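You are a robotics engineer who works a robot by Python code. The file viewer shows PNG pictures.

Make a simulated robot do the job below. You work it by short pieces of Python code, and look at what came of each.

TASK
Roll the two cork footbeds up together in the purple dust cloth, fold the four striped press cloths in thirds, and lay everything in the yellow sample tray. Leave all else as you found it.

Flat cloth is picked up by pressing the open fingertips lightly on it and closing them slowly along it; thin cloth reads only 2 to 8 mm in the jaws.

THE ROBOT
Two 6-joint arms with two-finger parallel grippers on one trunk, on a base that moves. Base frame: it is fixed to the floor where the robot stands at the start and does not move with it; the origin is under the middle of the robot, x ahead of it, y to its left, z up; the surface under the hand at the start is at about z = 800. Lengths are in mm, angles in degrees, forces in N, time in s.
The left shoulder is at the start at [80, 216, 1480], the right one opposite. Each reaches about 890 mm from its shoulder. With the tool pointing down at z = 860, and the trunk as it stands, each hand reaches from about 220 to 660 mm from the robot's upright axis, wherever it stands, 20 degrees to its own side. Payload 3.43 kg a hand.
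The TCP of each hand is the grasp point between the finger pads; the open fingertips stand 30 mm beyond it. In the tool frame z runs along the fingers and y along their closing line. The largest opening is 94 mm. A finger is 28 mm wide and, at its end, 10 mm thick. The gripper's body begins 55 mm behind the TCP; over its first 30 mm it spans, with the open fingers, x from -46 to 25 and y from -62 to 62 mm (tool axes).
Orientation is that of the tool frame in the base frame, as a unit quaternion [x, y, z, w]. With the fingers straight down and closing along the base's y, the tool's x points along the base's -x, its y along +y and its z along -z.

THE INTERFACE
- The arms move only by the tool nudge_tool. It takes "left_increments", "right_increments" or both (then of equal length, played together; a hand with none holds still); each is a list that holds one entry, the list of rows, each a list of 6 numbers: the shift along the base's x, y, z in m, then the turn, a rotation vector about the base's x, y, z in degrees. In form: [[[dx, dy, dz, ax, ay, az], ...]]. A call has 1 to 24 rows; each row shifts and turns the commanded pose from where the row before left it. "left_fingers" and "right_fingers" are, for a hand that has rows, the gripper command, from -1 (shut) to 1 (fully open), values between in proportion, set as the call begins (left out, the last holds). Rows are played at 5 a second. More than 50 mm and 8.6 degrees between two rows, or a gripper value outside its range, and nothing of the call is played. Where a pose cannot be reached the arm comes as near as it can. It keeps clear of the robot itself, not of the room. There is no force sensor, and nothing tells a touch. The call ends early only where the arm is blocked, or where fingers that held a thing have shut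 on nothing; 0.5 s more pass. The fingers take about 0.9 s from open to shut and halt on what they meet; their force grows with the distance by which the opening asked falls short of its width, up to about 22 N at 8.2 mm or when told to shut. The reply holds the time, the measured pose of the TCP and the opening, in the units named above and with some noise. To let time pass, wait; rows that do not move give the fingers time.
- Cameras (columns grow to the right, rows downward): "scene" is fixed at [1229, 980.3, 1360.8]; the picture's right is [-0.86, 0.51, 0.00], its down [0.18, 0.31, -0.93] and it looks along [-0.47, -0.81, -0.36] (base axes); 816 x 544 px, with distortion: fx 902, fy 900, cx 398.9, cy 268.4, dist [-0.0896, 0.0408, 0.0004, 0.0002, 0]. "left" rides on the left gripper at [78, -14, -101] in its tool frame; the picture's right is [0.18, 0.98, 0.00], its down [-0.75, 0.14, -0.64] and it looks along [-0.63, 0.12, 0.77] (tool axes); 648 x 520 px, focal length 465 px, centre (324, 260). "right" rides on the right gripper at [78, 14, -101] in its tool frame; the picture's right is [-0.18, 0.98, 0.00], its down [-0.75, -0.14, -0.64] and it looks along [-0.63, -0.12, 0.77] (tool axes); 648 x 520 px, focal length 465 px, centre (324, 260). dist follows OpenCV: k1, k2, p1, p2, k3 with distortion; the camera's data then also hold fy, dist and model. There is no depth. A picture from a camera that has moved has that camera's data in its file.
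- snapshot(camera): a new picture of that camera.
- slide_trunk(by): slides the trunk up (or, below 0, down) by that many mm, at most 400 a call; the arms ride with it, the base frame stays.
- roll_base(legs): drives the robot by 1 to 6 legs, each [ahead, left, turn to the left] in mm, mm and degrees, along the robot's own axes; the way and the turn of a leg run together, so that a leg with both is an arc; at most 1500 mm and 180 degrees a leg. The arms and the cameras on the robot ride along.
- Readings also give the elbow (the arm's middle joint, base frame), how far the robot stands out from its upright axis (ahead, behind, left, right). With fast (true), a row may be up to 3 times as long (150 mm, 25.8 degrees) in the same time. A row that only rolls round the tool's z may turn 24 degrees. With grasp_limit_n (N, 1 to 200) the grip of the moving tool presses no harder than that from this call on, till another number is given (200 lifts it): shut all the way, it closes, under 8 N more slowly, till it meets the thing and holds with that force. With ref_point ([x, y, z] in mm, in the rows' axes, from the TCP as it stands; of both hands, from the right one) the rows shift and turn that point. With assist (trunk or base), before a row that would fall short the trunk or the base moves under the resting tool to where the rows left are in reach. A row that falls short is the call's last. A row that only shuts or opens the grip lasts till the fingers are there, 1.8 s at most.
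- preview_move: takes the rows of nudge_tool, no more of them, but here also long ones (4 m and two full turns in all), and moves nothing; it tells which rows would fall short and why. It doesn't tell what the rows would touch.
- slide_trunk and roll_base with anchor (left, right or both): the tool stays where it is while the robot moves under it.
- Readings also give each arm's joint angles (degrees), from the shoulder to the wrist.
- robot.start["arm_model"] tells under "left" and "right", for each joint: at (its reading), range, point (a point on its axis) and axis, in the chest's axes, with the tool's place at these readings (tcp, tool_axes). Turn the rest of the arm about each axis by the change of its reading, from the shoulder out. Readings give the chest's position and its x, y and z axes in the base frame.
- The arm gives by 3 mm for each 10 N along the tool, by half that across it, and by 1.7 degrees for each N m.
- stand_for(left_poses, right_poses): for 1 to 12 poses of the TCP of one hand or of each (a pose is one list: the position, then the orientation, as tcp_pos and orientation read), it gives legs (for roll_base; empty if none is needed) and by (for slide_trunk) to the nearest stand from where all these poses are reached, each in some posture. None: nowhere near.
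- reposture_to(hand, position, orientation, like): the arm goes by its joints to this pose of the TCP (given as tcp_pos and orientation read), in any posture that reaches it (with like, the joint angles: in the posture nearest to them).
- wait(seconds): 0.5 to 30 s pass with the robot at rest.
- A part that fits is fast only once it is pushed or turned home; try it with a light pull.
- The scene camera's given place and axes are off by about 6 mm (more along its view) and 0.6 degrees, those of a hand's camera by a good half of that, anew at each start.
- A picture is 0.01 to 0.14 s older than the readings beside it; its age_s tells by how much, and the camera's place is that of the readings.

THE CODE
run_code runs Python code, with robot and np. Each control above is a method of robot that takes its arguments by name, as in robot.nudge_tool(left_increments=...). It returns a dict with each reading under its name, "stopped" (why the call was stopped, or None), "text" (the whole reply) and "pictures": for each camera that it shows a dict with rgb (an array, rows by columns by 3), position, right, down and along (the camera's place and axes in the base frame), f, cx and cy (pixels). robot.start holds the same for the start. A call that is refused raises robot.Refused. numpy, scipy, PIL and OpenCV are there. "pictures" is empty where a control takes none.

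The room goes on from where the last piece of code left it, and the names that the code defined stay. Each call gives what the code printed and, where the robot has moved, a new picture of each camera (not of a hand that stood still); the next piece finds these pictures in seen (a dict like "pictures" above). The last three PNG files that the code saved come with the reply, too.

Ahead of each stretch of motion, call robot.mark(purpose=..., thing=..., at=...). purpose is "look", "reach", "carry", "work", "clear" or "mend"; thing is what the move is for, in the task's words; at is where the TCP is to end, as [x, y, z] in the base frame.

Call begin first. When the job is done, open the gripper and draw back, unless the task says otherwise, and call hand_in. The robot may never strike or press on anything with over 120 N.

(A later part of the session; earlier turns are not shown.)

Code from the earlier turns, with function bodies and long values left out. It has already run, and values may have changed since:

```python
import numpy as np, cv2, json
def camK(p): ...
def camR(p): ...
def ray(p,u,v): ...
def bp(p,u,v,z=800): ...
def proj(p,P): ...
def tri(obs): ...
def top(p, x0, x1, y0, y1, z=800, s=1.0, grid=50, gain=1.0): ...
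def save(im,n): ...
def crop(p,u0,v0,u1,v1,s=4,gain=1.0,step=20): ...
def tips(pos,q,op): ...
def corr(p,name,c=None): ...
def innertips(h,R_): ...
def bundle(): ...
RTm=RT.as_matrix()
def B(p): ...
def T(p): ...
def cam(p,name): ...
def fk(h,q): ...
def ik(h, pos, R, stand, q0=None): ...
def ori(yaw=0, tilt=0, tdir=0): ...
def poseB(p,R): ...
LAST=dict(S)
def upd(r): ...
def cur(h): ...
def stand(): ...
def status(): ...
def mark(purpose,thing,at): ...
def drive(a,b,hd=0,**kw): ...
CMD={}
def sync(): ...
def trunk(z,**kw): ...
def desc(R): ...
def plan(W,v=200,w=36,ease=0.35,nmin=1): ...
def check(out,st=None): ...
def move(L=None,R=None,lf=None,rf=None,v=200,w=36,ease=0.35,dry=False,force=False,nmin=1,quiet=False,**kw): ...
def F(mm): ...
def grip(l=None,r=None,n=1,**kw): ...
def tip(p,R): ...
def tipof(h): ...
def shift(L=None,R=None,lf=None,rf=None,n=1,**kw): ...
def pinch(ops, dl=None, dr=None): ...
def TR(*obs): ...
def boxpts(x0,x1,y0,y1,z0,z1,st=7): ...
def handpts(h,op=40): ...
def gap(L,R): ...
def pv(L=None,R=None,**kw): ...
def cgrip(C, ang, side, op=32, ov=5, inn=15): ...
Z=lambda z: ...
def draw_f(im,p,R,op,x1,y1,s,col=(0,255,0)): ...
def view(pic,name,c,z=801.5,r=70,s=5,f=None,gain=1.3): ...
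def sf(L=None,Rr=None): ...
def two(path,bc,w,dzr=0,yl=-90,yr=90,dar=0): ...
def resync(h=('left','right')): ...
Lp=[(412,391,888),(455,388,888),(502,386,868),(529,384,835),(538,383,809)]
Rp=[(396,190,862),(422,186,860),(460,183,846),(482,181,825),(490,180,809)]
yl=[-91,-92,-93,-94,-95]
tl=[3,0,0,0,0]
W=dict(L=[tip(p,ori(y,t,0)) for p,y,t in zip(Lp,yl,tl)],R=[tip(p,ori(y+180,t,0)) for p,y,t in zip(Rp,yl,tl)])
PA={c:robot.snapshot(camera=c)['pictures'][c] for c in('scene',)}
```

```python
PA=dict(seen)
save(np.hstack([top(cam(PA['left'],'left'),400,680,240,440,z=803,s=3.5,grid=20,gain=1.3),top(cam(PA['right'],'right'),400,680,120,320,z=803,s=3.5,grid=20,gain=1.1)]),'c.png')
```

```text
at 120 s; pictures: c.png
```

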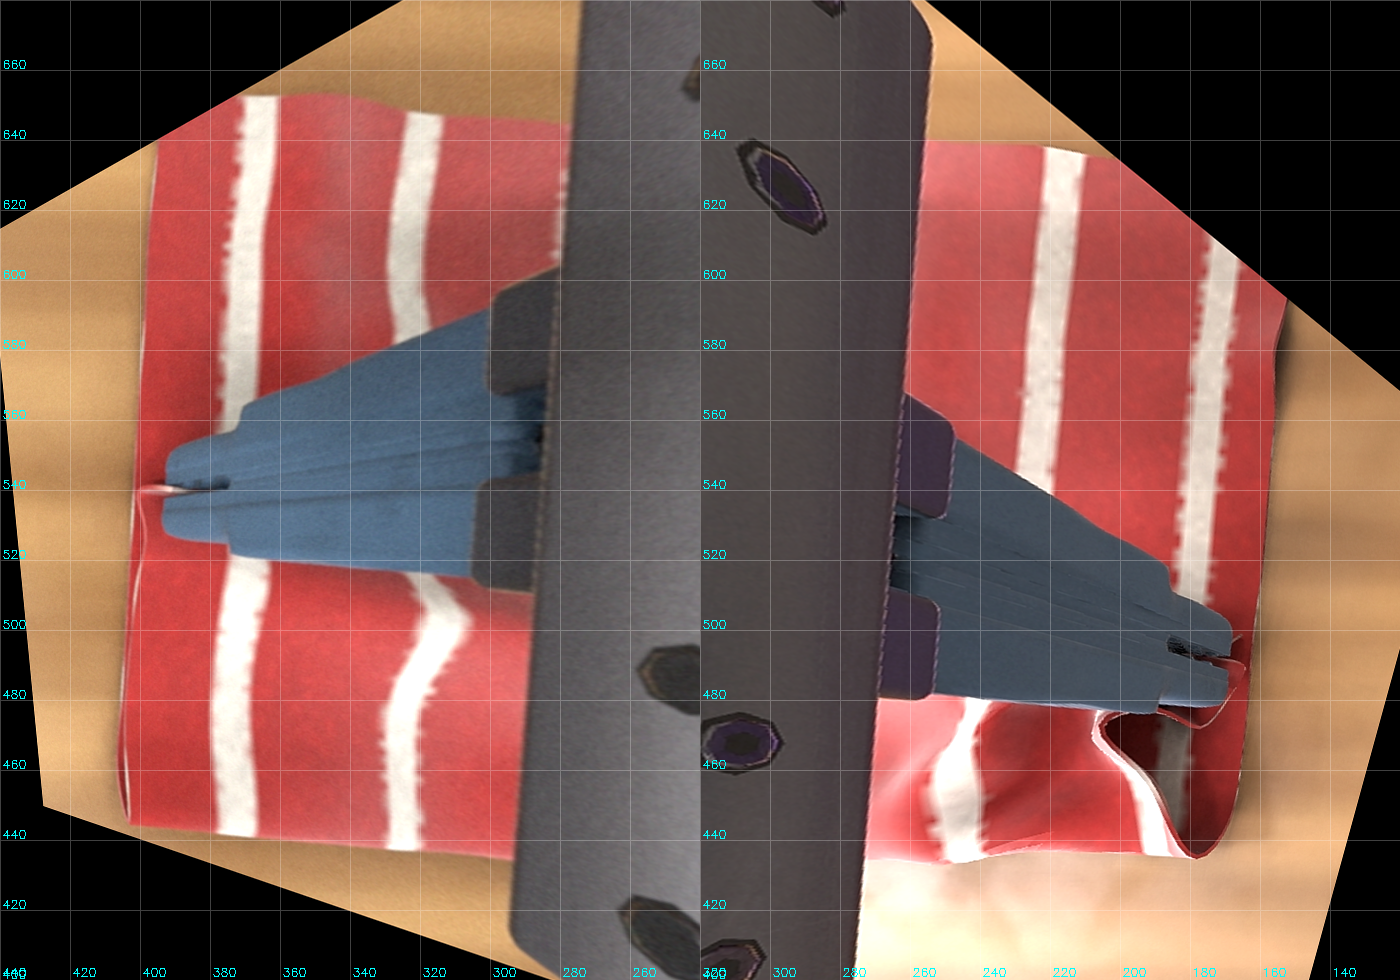

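```python
mark('mend','red press cloth',[538,384,838])
Lp=[(512,384,862),(452,387,892),(408,390,884),(395,391,872)]
Rp=[(474,184,848),(420,190,872),(374,193,852),(356,194,836)]
W=dict(L=[tip(p,ori(-95)) for p in Lp],R=[tip(p,ori(85)) for p in Rp])
pv(**W,v=110)
move(**W,v=110)
PA={c:robot.snapshot(camera=c)['pictures'][c] for c in('scene',)}
save(crop(PA['scene'],400,260,660,440,s=5,gain=1.7),'a.png')
```

```text
rows 11 gaps [106, 105, 104, 103, 102, 100, 99, 98, 98, 99, 99, 99] 99
min b {'left': 329, 'right': 77}
right hand would fall short: row 10, 11 (row 10: the arm would meet the robot's body; short by 6.0 mm and 0.0 degrees; no clear posture reaches the last pose from here; it does with the base 0.0 mm ahead and 100.0 to the left; it does with the tool turned by [-5.0, 14.0, 0.0] degrees about the base axes; with assist the robot looks for a place from which the rows are in reach)
left at [397.8 391.1 905.3] err [2.8 0.1 3.3] (-95.1, 0.4, -146) open 1.8
right at [364.7 193.6 874. ] err [ 8.7 -0.4  8. ] (85.1, 0.3, -101) open 2.2
at 122 s; pictures: scene, right, left, a.png
```

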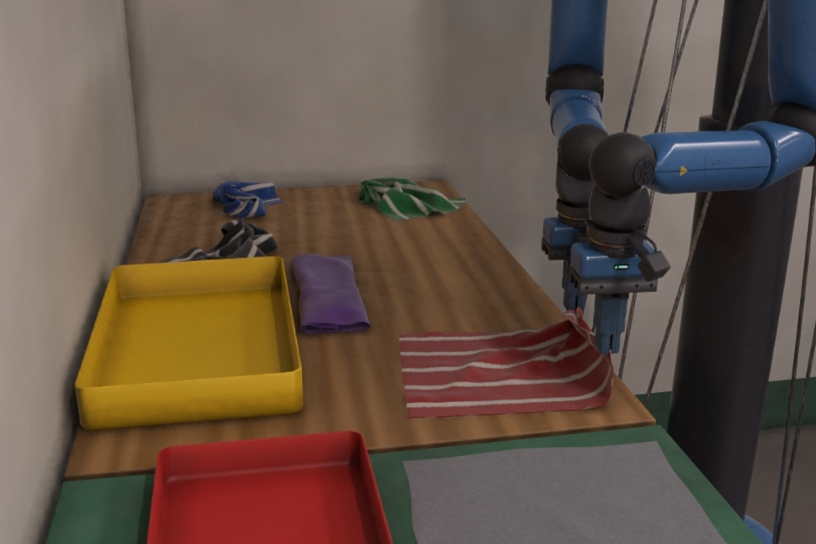

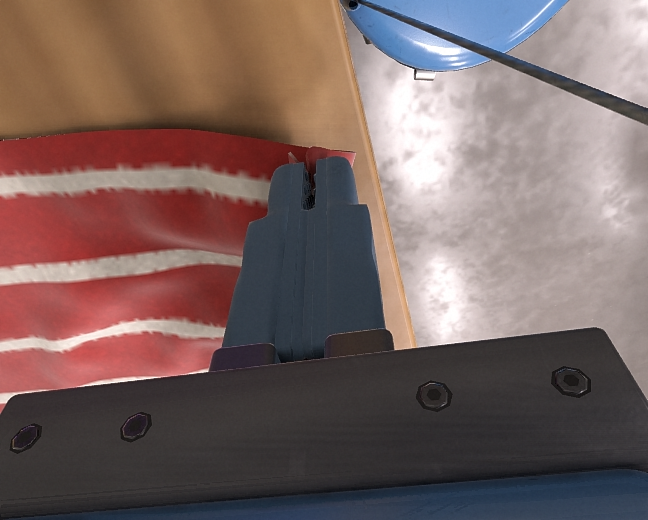

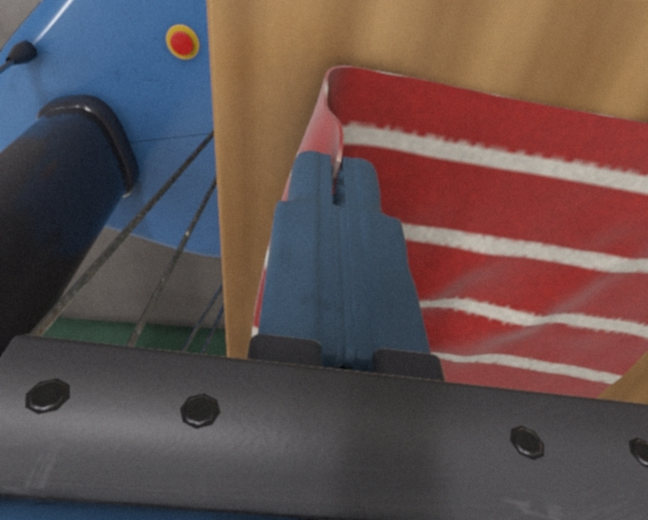

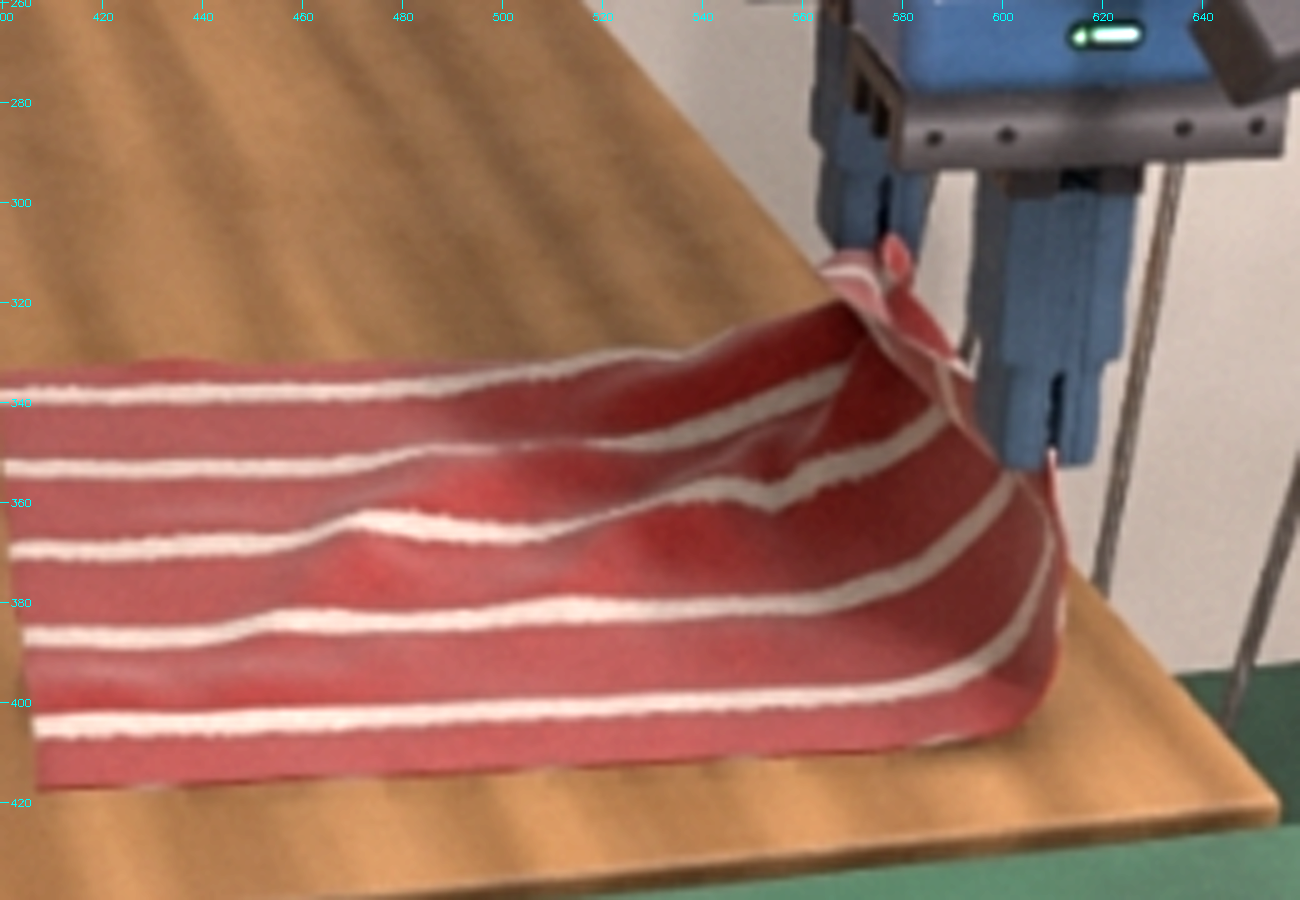

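```python
resync()
_move=move
def move(L=None,R=None,**kw):
    W={}
    if L: W['left']=L
    if R: W['right']=R
    if not kw.get('dry') and not kw.get('force'):
        out=plan(W,kw.get('v',200),kw.get('w',36),kw.get('ease',0.35),kw.get('nmin',1)); N=len(next(iter(out.values()))[2])
        if N>24:
            idx=np.linspace(0,N,25).round().astype(int); rows={}
            for h,(pp,rr,_) in out.items():
                p=pp[idx]; r=rr[idx]; rows[h]=np.hstack([np.diff(p,axis=0)@RTm.T/1000,np.degrees((r[1:]*r[:-1].inv()).as_rotvec())@RTm.T])
        else: rows={h:out[h][2] for h in out}
        t=robot.preview_move(**{h+'_increments':[rows[h].tolist()] for h in rows})['text']
        if 'every row is in reach' not in t or 'fall short' in t: print(t); raise RuntimeError('preview')
    r=_move(L=L,R=R,**kw)
    if not kw.get('dry'):
        for h in W:
            e=cur(h)[0]-CMD[h][0]
            if np.hypot(e[0],e[1])>3: print('NOTE',h,'off by',e.round(1),r['text'][:300])
    return r
def snap(*cs): return {c:robot.snapshot(camera=c)['pictures'][c] for c in (cs or('scene','left','right'))}
PA=dict(seen)
save(np.hstack([top(cam(PA[c],c),330,680,120,440,z=801,s=1.8,grid=20,gain=1.3) for c in('scene','left','right')]),'c.png')
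```

```text
at 122 s; pictures: c.png
```

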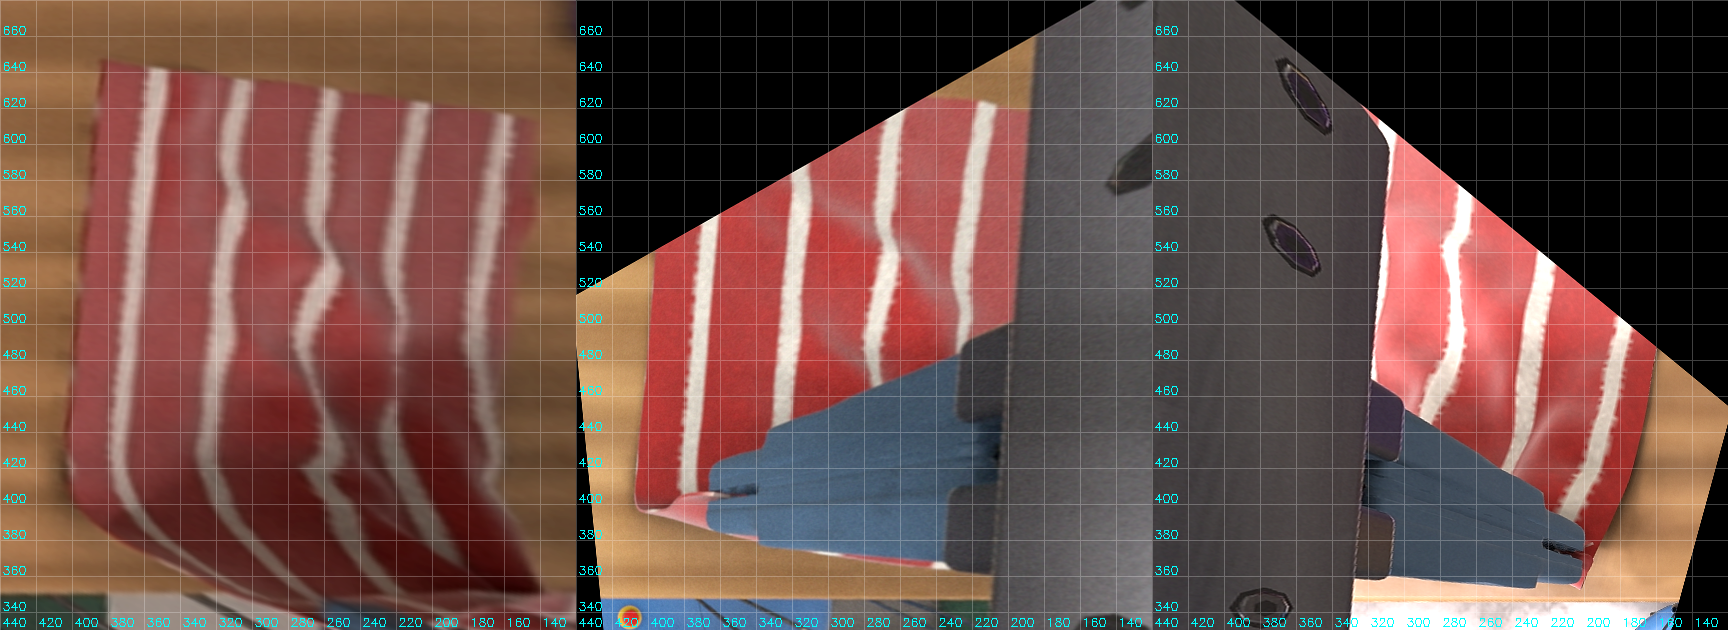

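```python
mark('work','red press cloth',[527,379,838])
Lp=[(405,389,862),(432,388,880),(472,385,872),(508,381,848),(527,379,810)]
Rp=[(372,192,817),(388,190,842),(418,187,852),(452,183,838),(472,180,810)]
W=dict(L=[tip(p,ori(-97)) for p in Lp],R=[tip(p,ori(83)) for p in Rp])
move(**W,v=[60,80,90,90,60])
PA=snap()
save(np.hstack([top(cam(PA['left'],'left'),380,660,240,440,z=803,s=3.5,grid=20,gain=1.3),top(cam(PA['right'],'right'),380,660,120,320,z=803,s=3.5,grid=20,gain=1.1)]),'c.png')
```

```text
left at [526.6 378.6 840.7] err [-0.4 -0.4  0.7] (-97.1, 0.1, 51) open 1.8
right at [472.1 180.6 840.4] err [0.1 0.6 0.4] (83.4, 0.1, 52) open 2.2
at 125 s; pictures: scene, right, left, c.png
```

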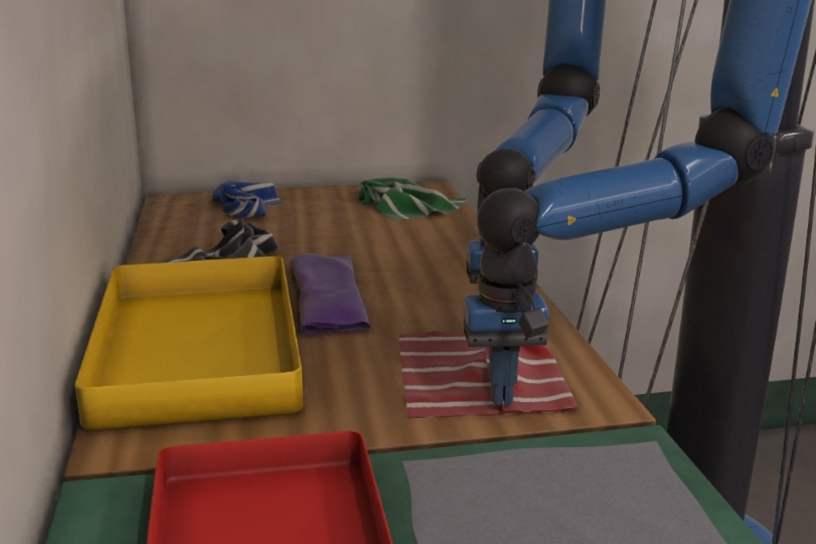

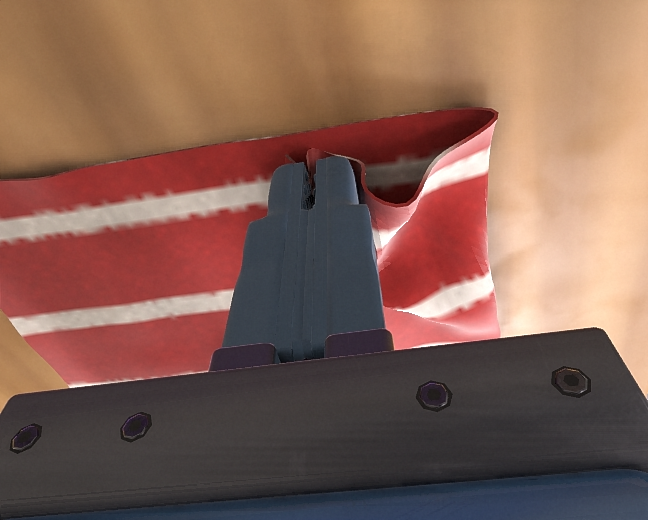

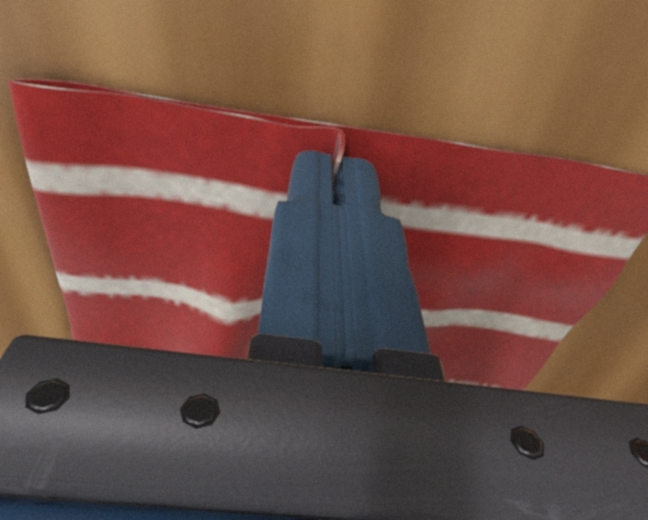

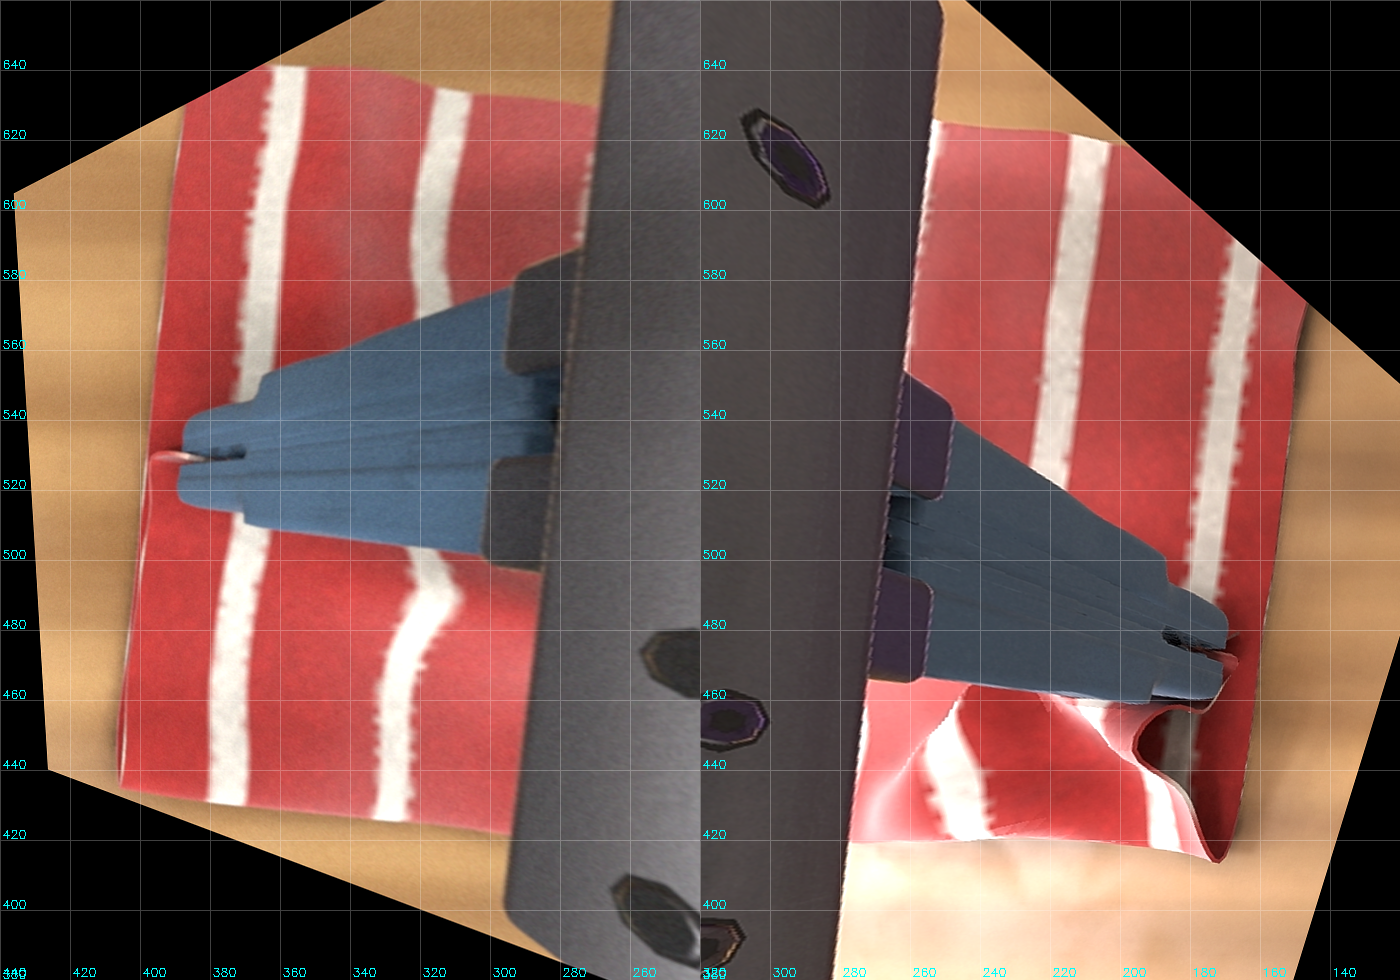

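```python
mark('clear','red press cloth',[600,370,880])
shift(L=[7,-1,0],R=[0,0,-3],lf=F(20),rf=F(44),n=3)
s=snap('right')
save(crop(s['right'],180,60,560,330,s=3,gain=1.1),'a.png')
move(L=[([540,378,865],None),([600,365,890],None)],R=[([476,180,875],None),([565,170,890],None)],v=[90,150])
PA=snap()
save(np.hstack([top(cam(PA[c],c),380,680,120,440,z=803,s=1.8,grid=20,gain=1.3) for c in('scene','left','right')]),'c.png')
save(crop(PA['scene'],380,280,620,440,s=5,gain=1.7),'b.png')
```

```text
left at [599.3 364.4 890.7] err [-0.7 -0.6  0.7] (-97.1, 0.1, 51) open 19.8
right at [565.3 170.1 890.9] err [0.3 0.1 0.9] (82.9, 0.1, 51) open 44.3
at 128 s; pictures: scene, right, left, a.png, c.png, b.png
```

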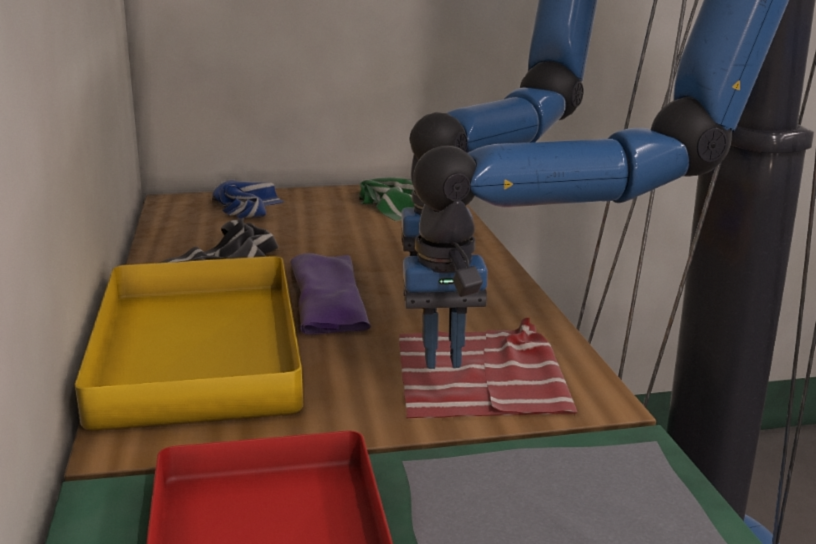

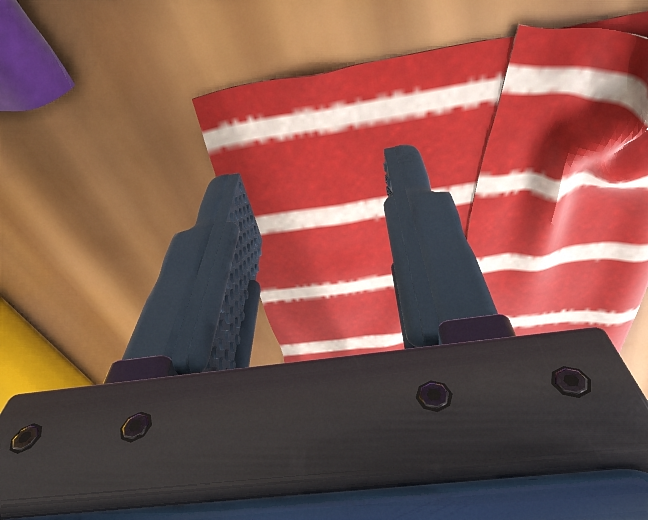

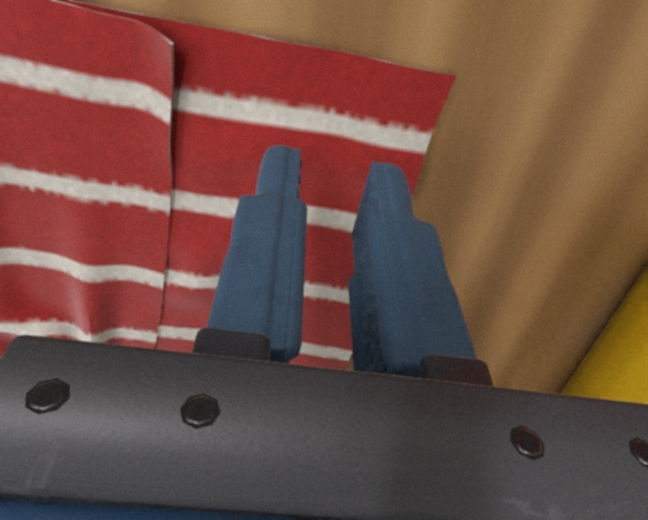

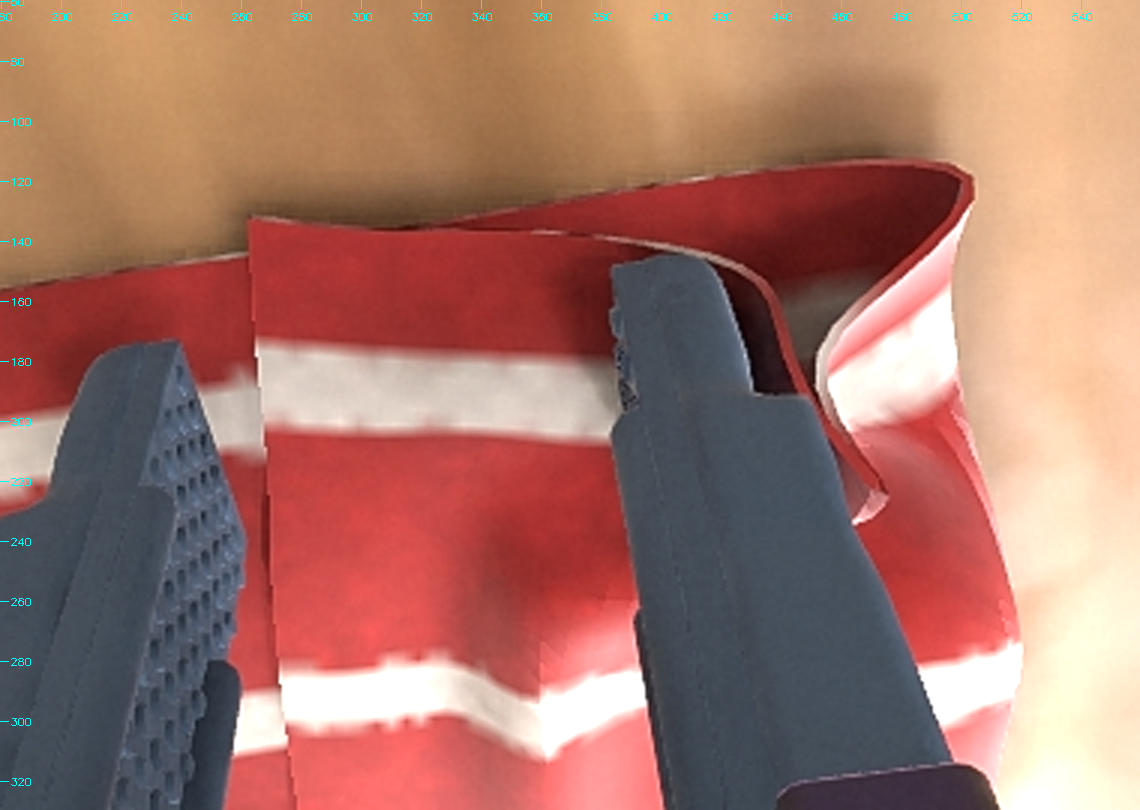

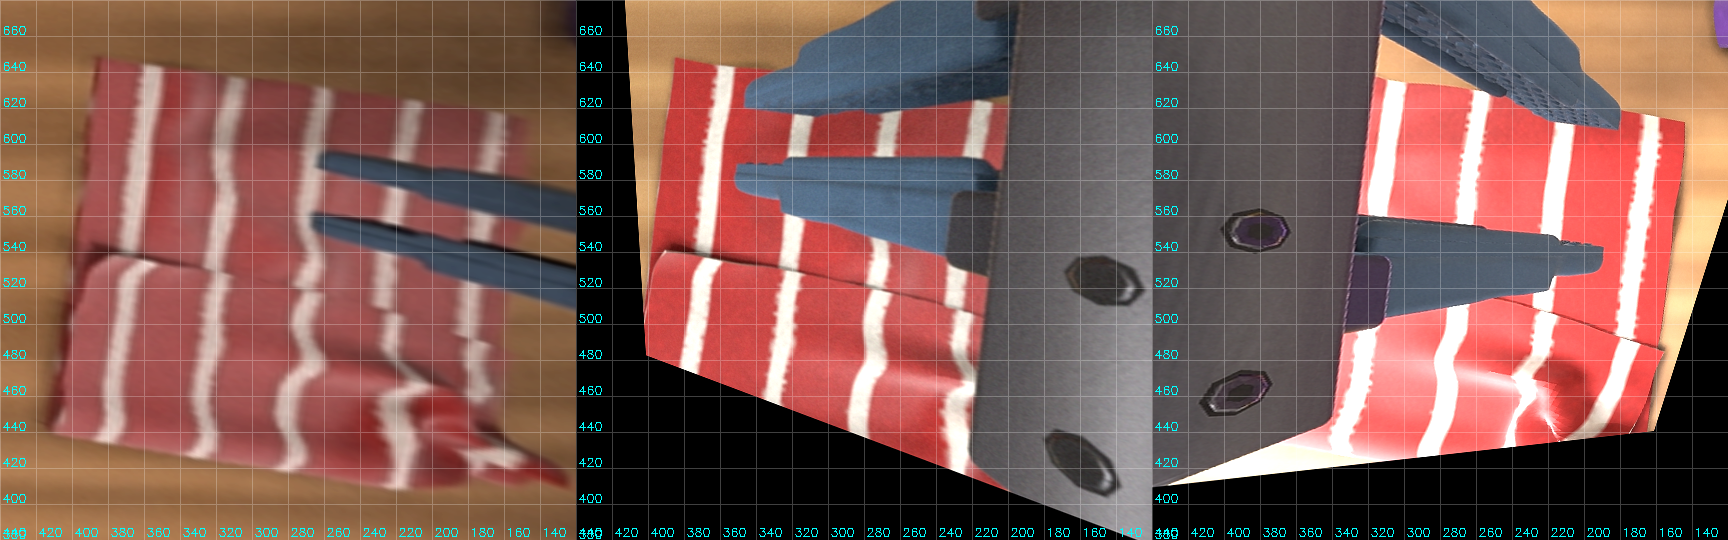

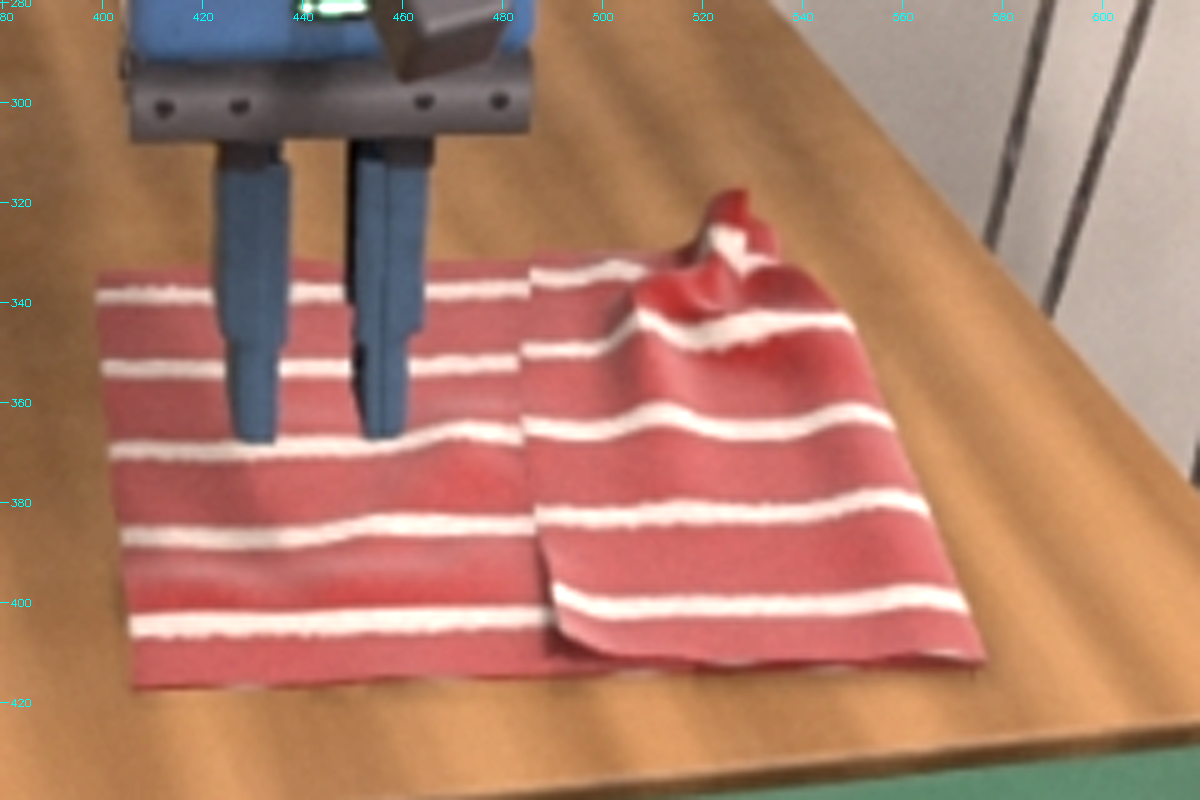

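```python
mark('mend','red press cloth',[434,185,833])
move(R=[([500,178,893],None),([437,186,878],ori(82))],rf=F(24),v=150)
PB=snap('right','scene')
save(np.hstack([crop(PB['right'],180,30,480,330,s=3,gain=1.1),cv2.resize(view(PB,'right',(440,195),z=803,r=60,s=7.5,gain=1.1,f=([437,186,0],ori(82),24)),(900,900))]),'a.png')
```

```text
right at [436.7 186.4 878.3] err [-0.3  0.4  0.3] (81.9, 0.1, -39) open 24.1
at 130 s; pictures: scene, right, a.png
```

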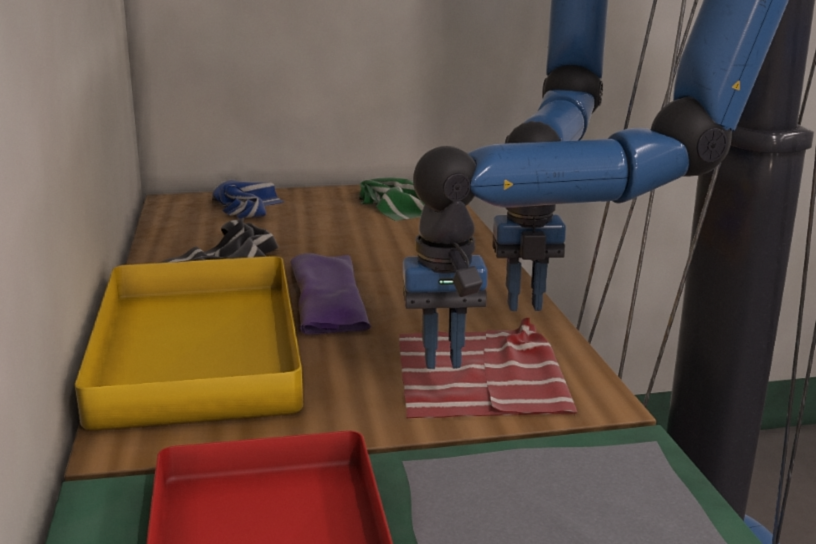

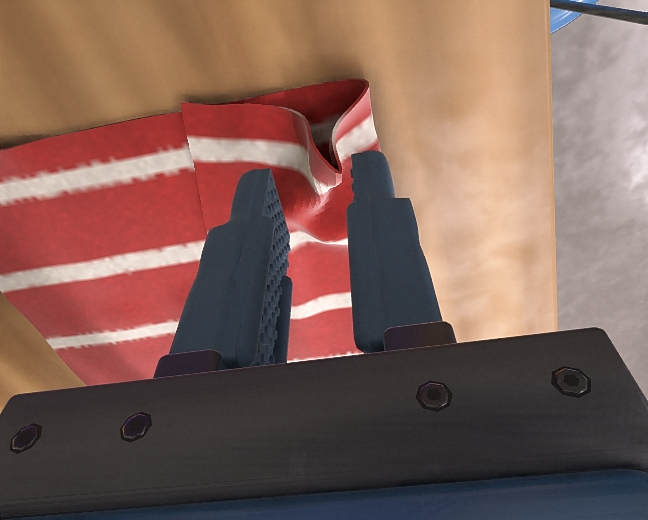

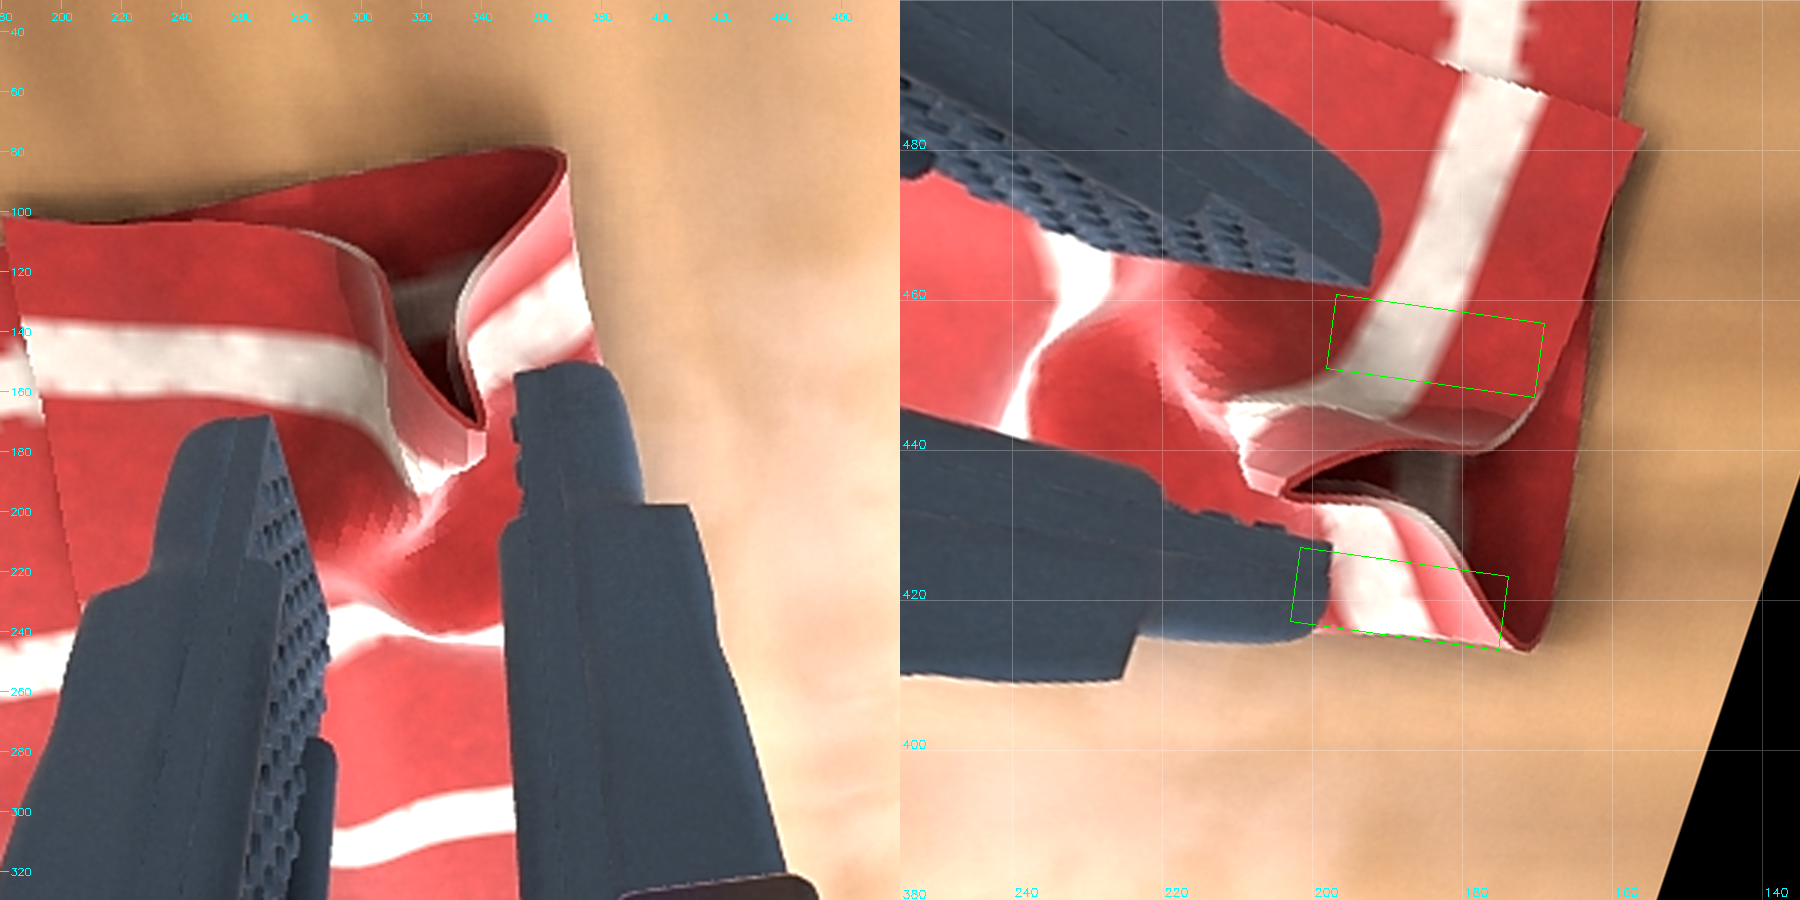

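```python
move(R=[([436,186,845],None),([436,186,830.5],None)],v=[80,35])
d=np.array([np.cos(np.radians(-8)),np.sin(np.radians(-8)),0])
ims=[]
for o in(38,52):
    shift(R=3.5*d,rf=F(o),n=2); print(LAST['right_opening'],cur('right')[0].round(1))
    ims.append(crop(snap('right')['right'],120,60,520,330,s=2,gain=1.1))
save(np.hstack(ims),'a.png')
```

```text
right at [436.6 186.7 832.5] err [0.6 0.7 2. ] (81.9, 0.0, 0) open 24.1
37.8 [438.8 186.7 832.4]
51.1 [442.3 186.1 832.3]
at 133 s; pictures: scene, right, a.png
```

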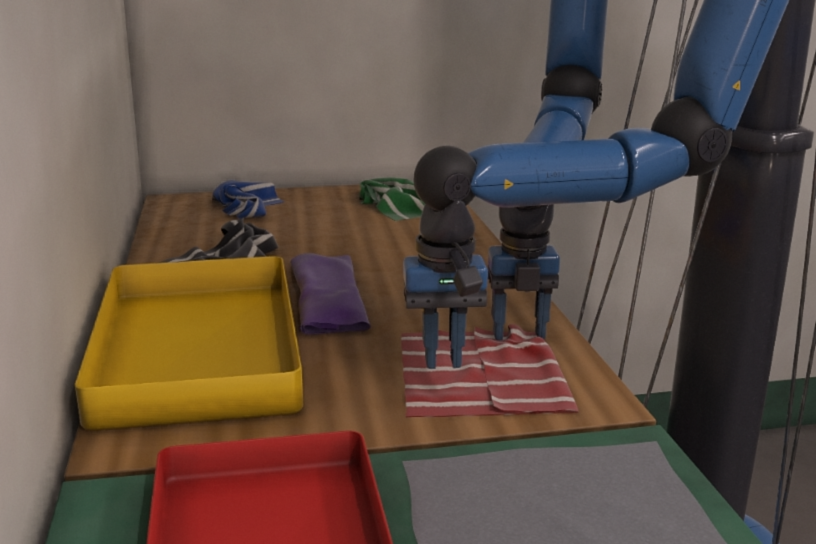

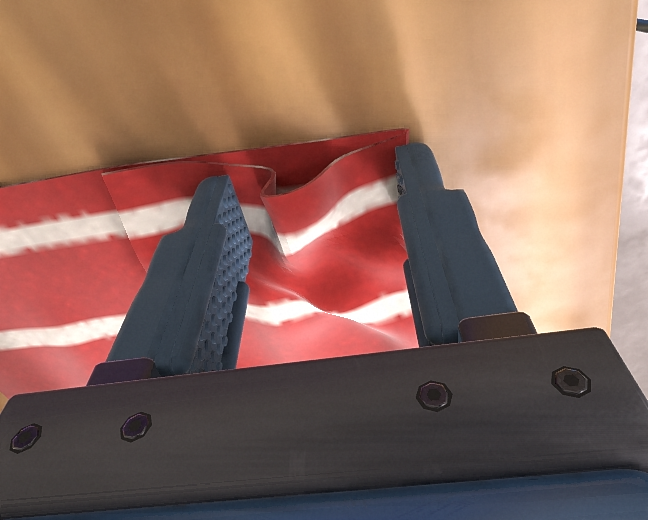

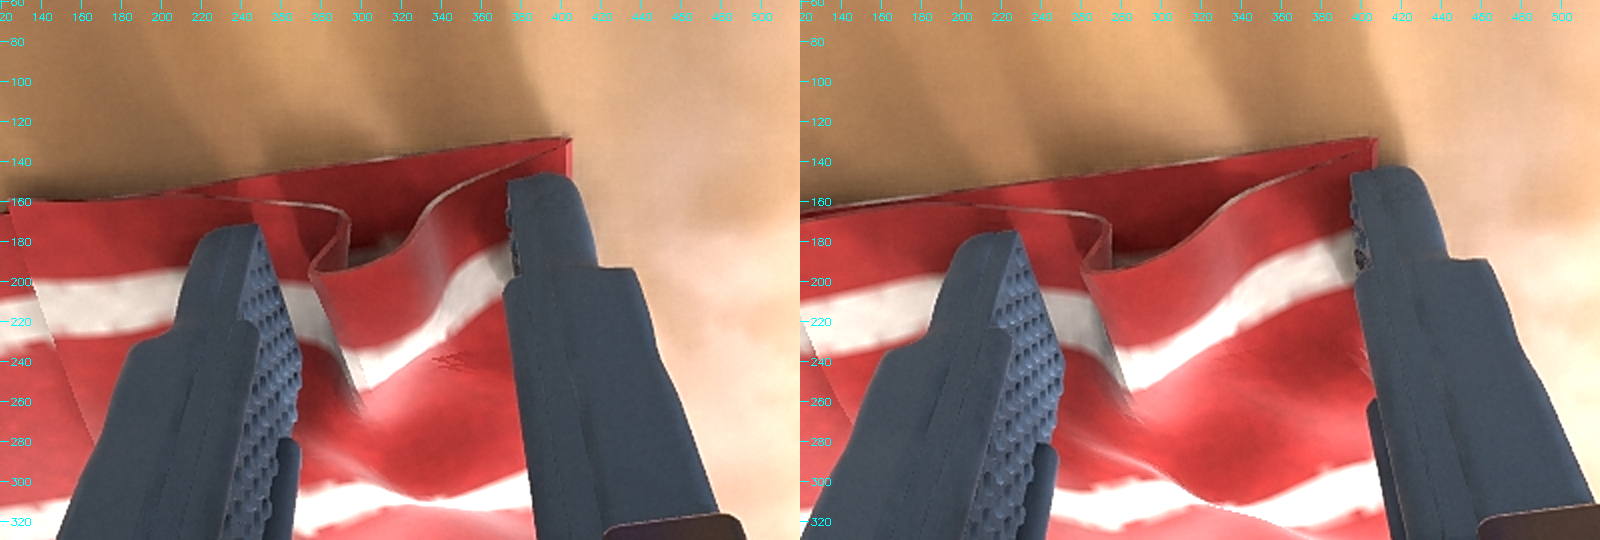

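```python
shift(R=8*d,rf=F(67),n=2); print(LAST['right_opening'],cur('right')[0].round(1))
a=crop(snap('right')['right'],60,60,520,330,s=2,gain=1.1)
mark('reach','red press cloth',[605,185,831])
move(R=[([453,184,860],None),([540,180,885],None),([590,182,872],None)],v=[80,160,120])
PB=snap('right','scene')
save(a,'a.png'); save(crop(PB['scene'],380,280,620,440,s=5,gain=1.7),'b.png')
save(np.hstack([top(cam(PB[c],c),380,680,120,440,z=803,s=2,grid=20,gain=1.3) for c in('scene','right')]),'c.png')
```

```text
67.0 [450.1 184.7 832.2]
right at [590.4 182.2 871.9] err [ 0.4  0.2 -0.1] (82.1, 0.1, -39) open 67.3
at 136 s; pictures: scene, right, a.png, b.png, c.png
```

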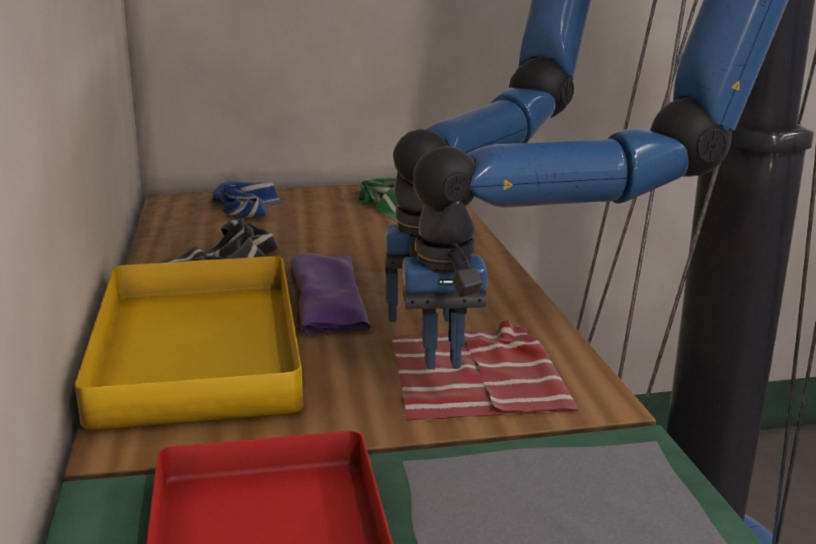

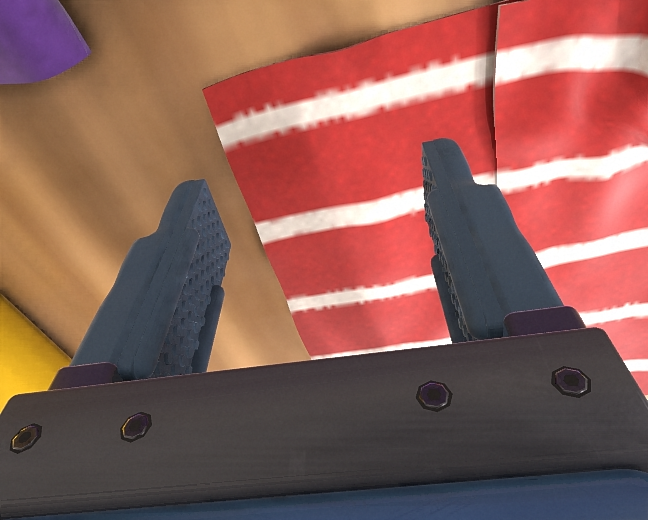

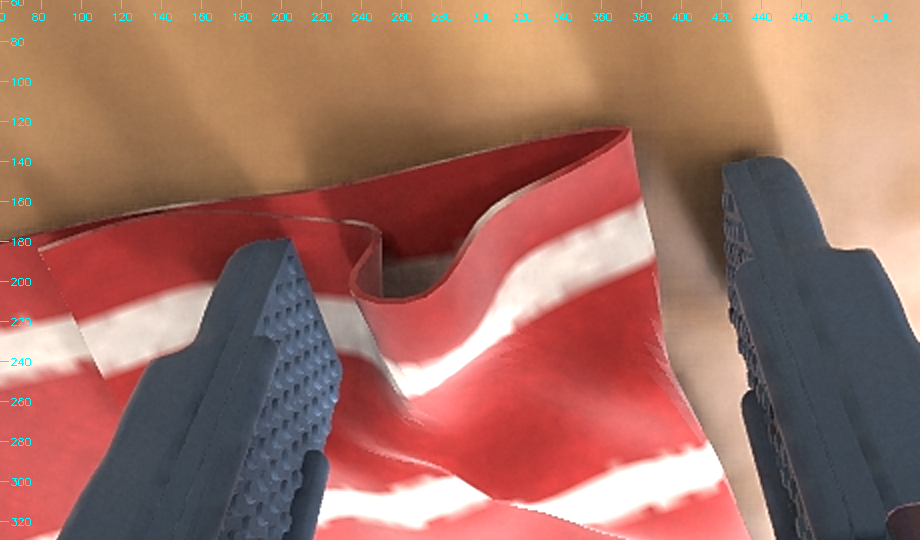

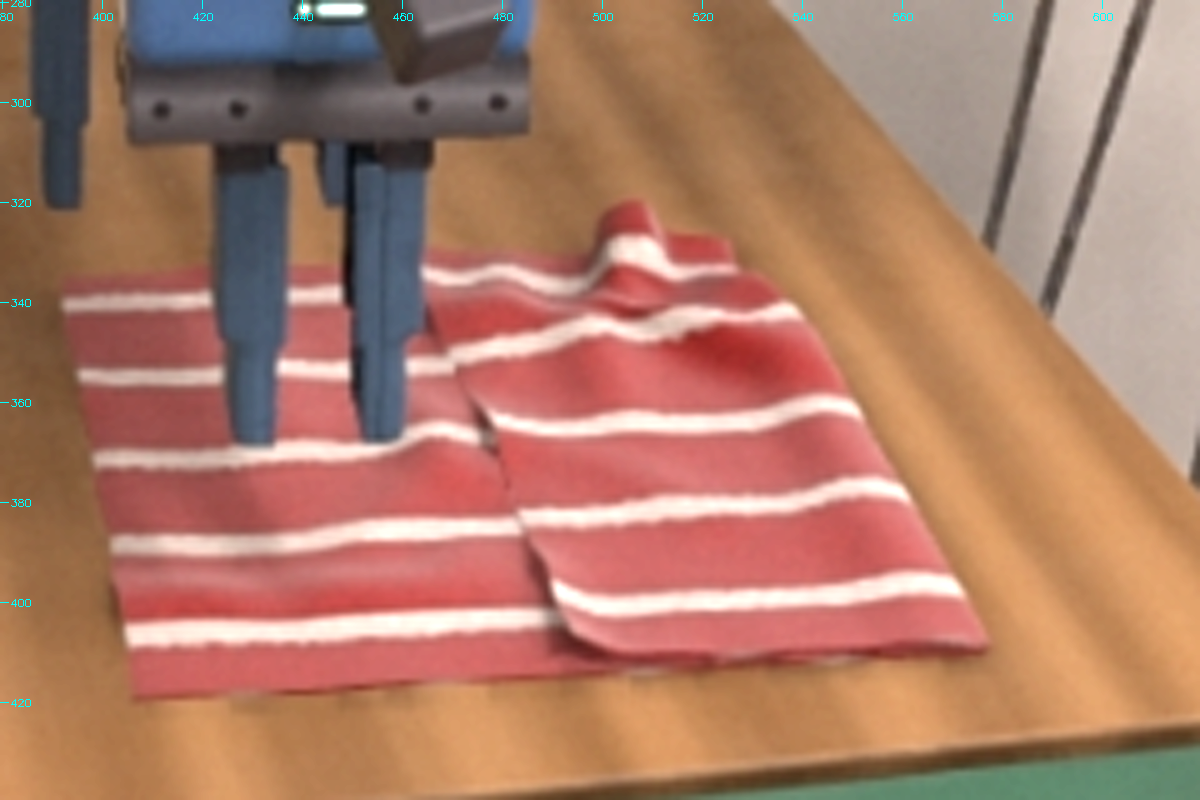

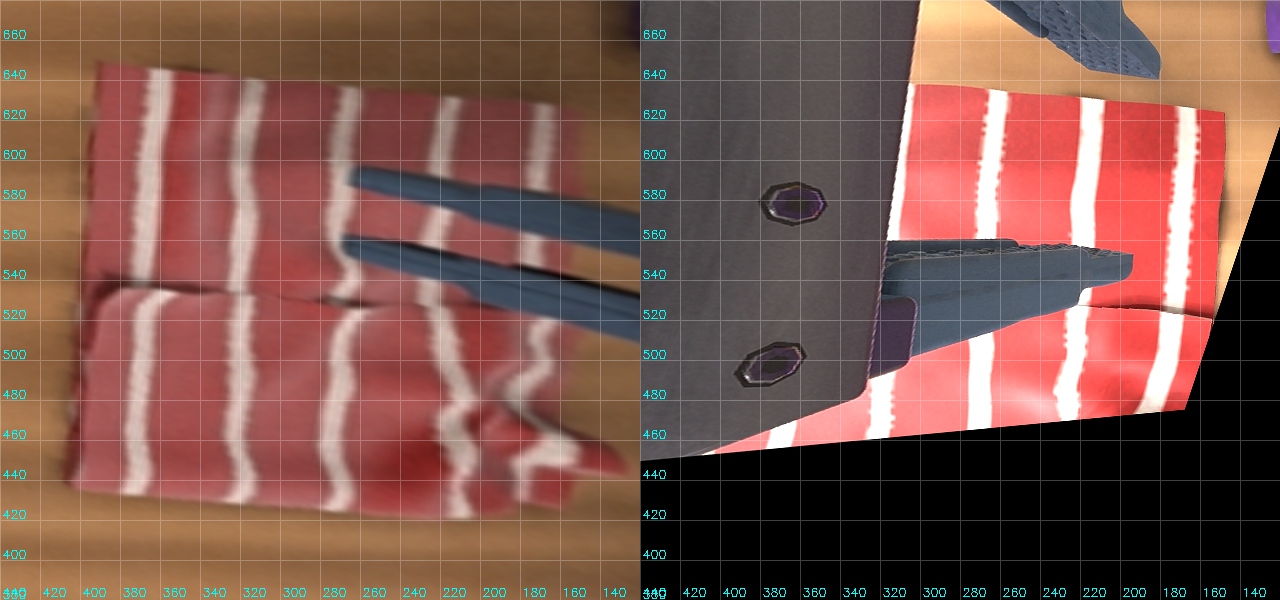

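```python
def egrip(C,ang,side,op=19,dep=15,inn=20,t=2.0):
    # edge grip: inner finger dep mm inside the edge, outer one on the table; returns tip point and orientation
    n=np.array([np.cos(np.radians(ang)),np.sin(np.radians(ang)),0]); u=side*np.array([n[1],-n[0],0])
    p=np.array([C[0],C[1],0])+inn*u+(op/2-dep)*n
    return p,ori(ang-90*side,t,ang+180),n
pl,Rl,nl=egrip((648,390),-5.7,1); pr,Rr,nr=egrip((624,148),-5.7,-1)
mark('reach','red press cloth',pl+Z(831))
move(L=[tip(pl+Z(825),Rl)],R=[tip(pr+Z(825),Rr)],lf=F(19),rf=F(19),v=120,nmin=4)
PB=snap('left','right')
def both(PB,pl,Rl,pr,Rr,op=19,z=801.5,r=45):
    return np.hstack([view(PB,'left',pl,f=(pl-30*Rl[:,2],Rl,op),z=z,r=r,s=350/r),view(PB,'right',pr,f=(pr-30*Rr[:,2],Rr,op),z=z,r=r,s=350/r,gain=1.1)])
save(both(PB,pl,Rl,pr,Rr),'a.png')
```

```text
left at [641.  370.3 855.2] err [-0.6 -0.2  0.2] (-95.6, 1.9, 167) open 19.8
right at [621.  168.5 855.4] err [-0.5  0.2  0.4] (84.3, 2.0, 173) open 19.1
at 138 s; pictures: scene, right, left, a.png
```

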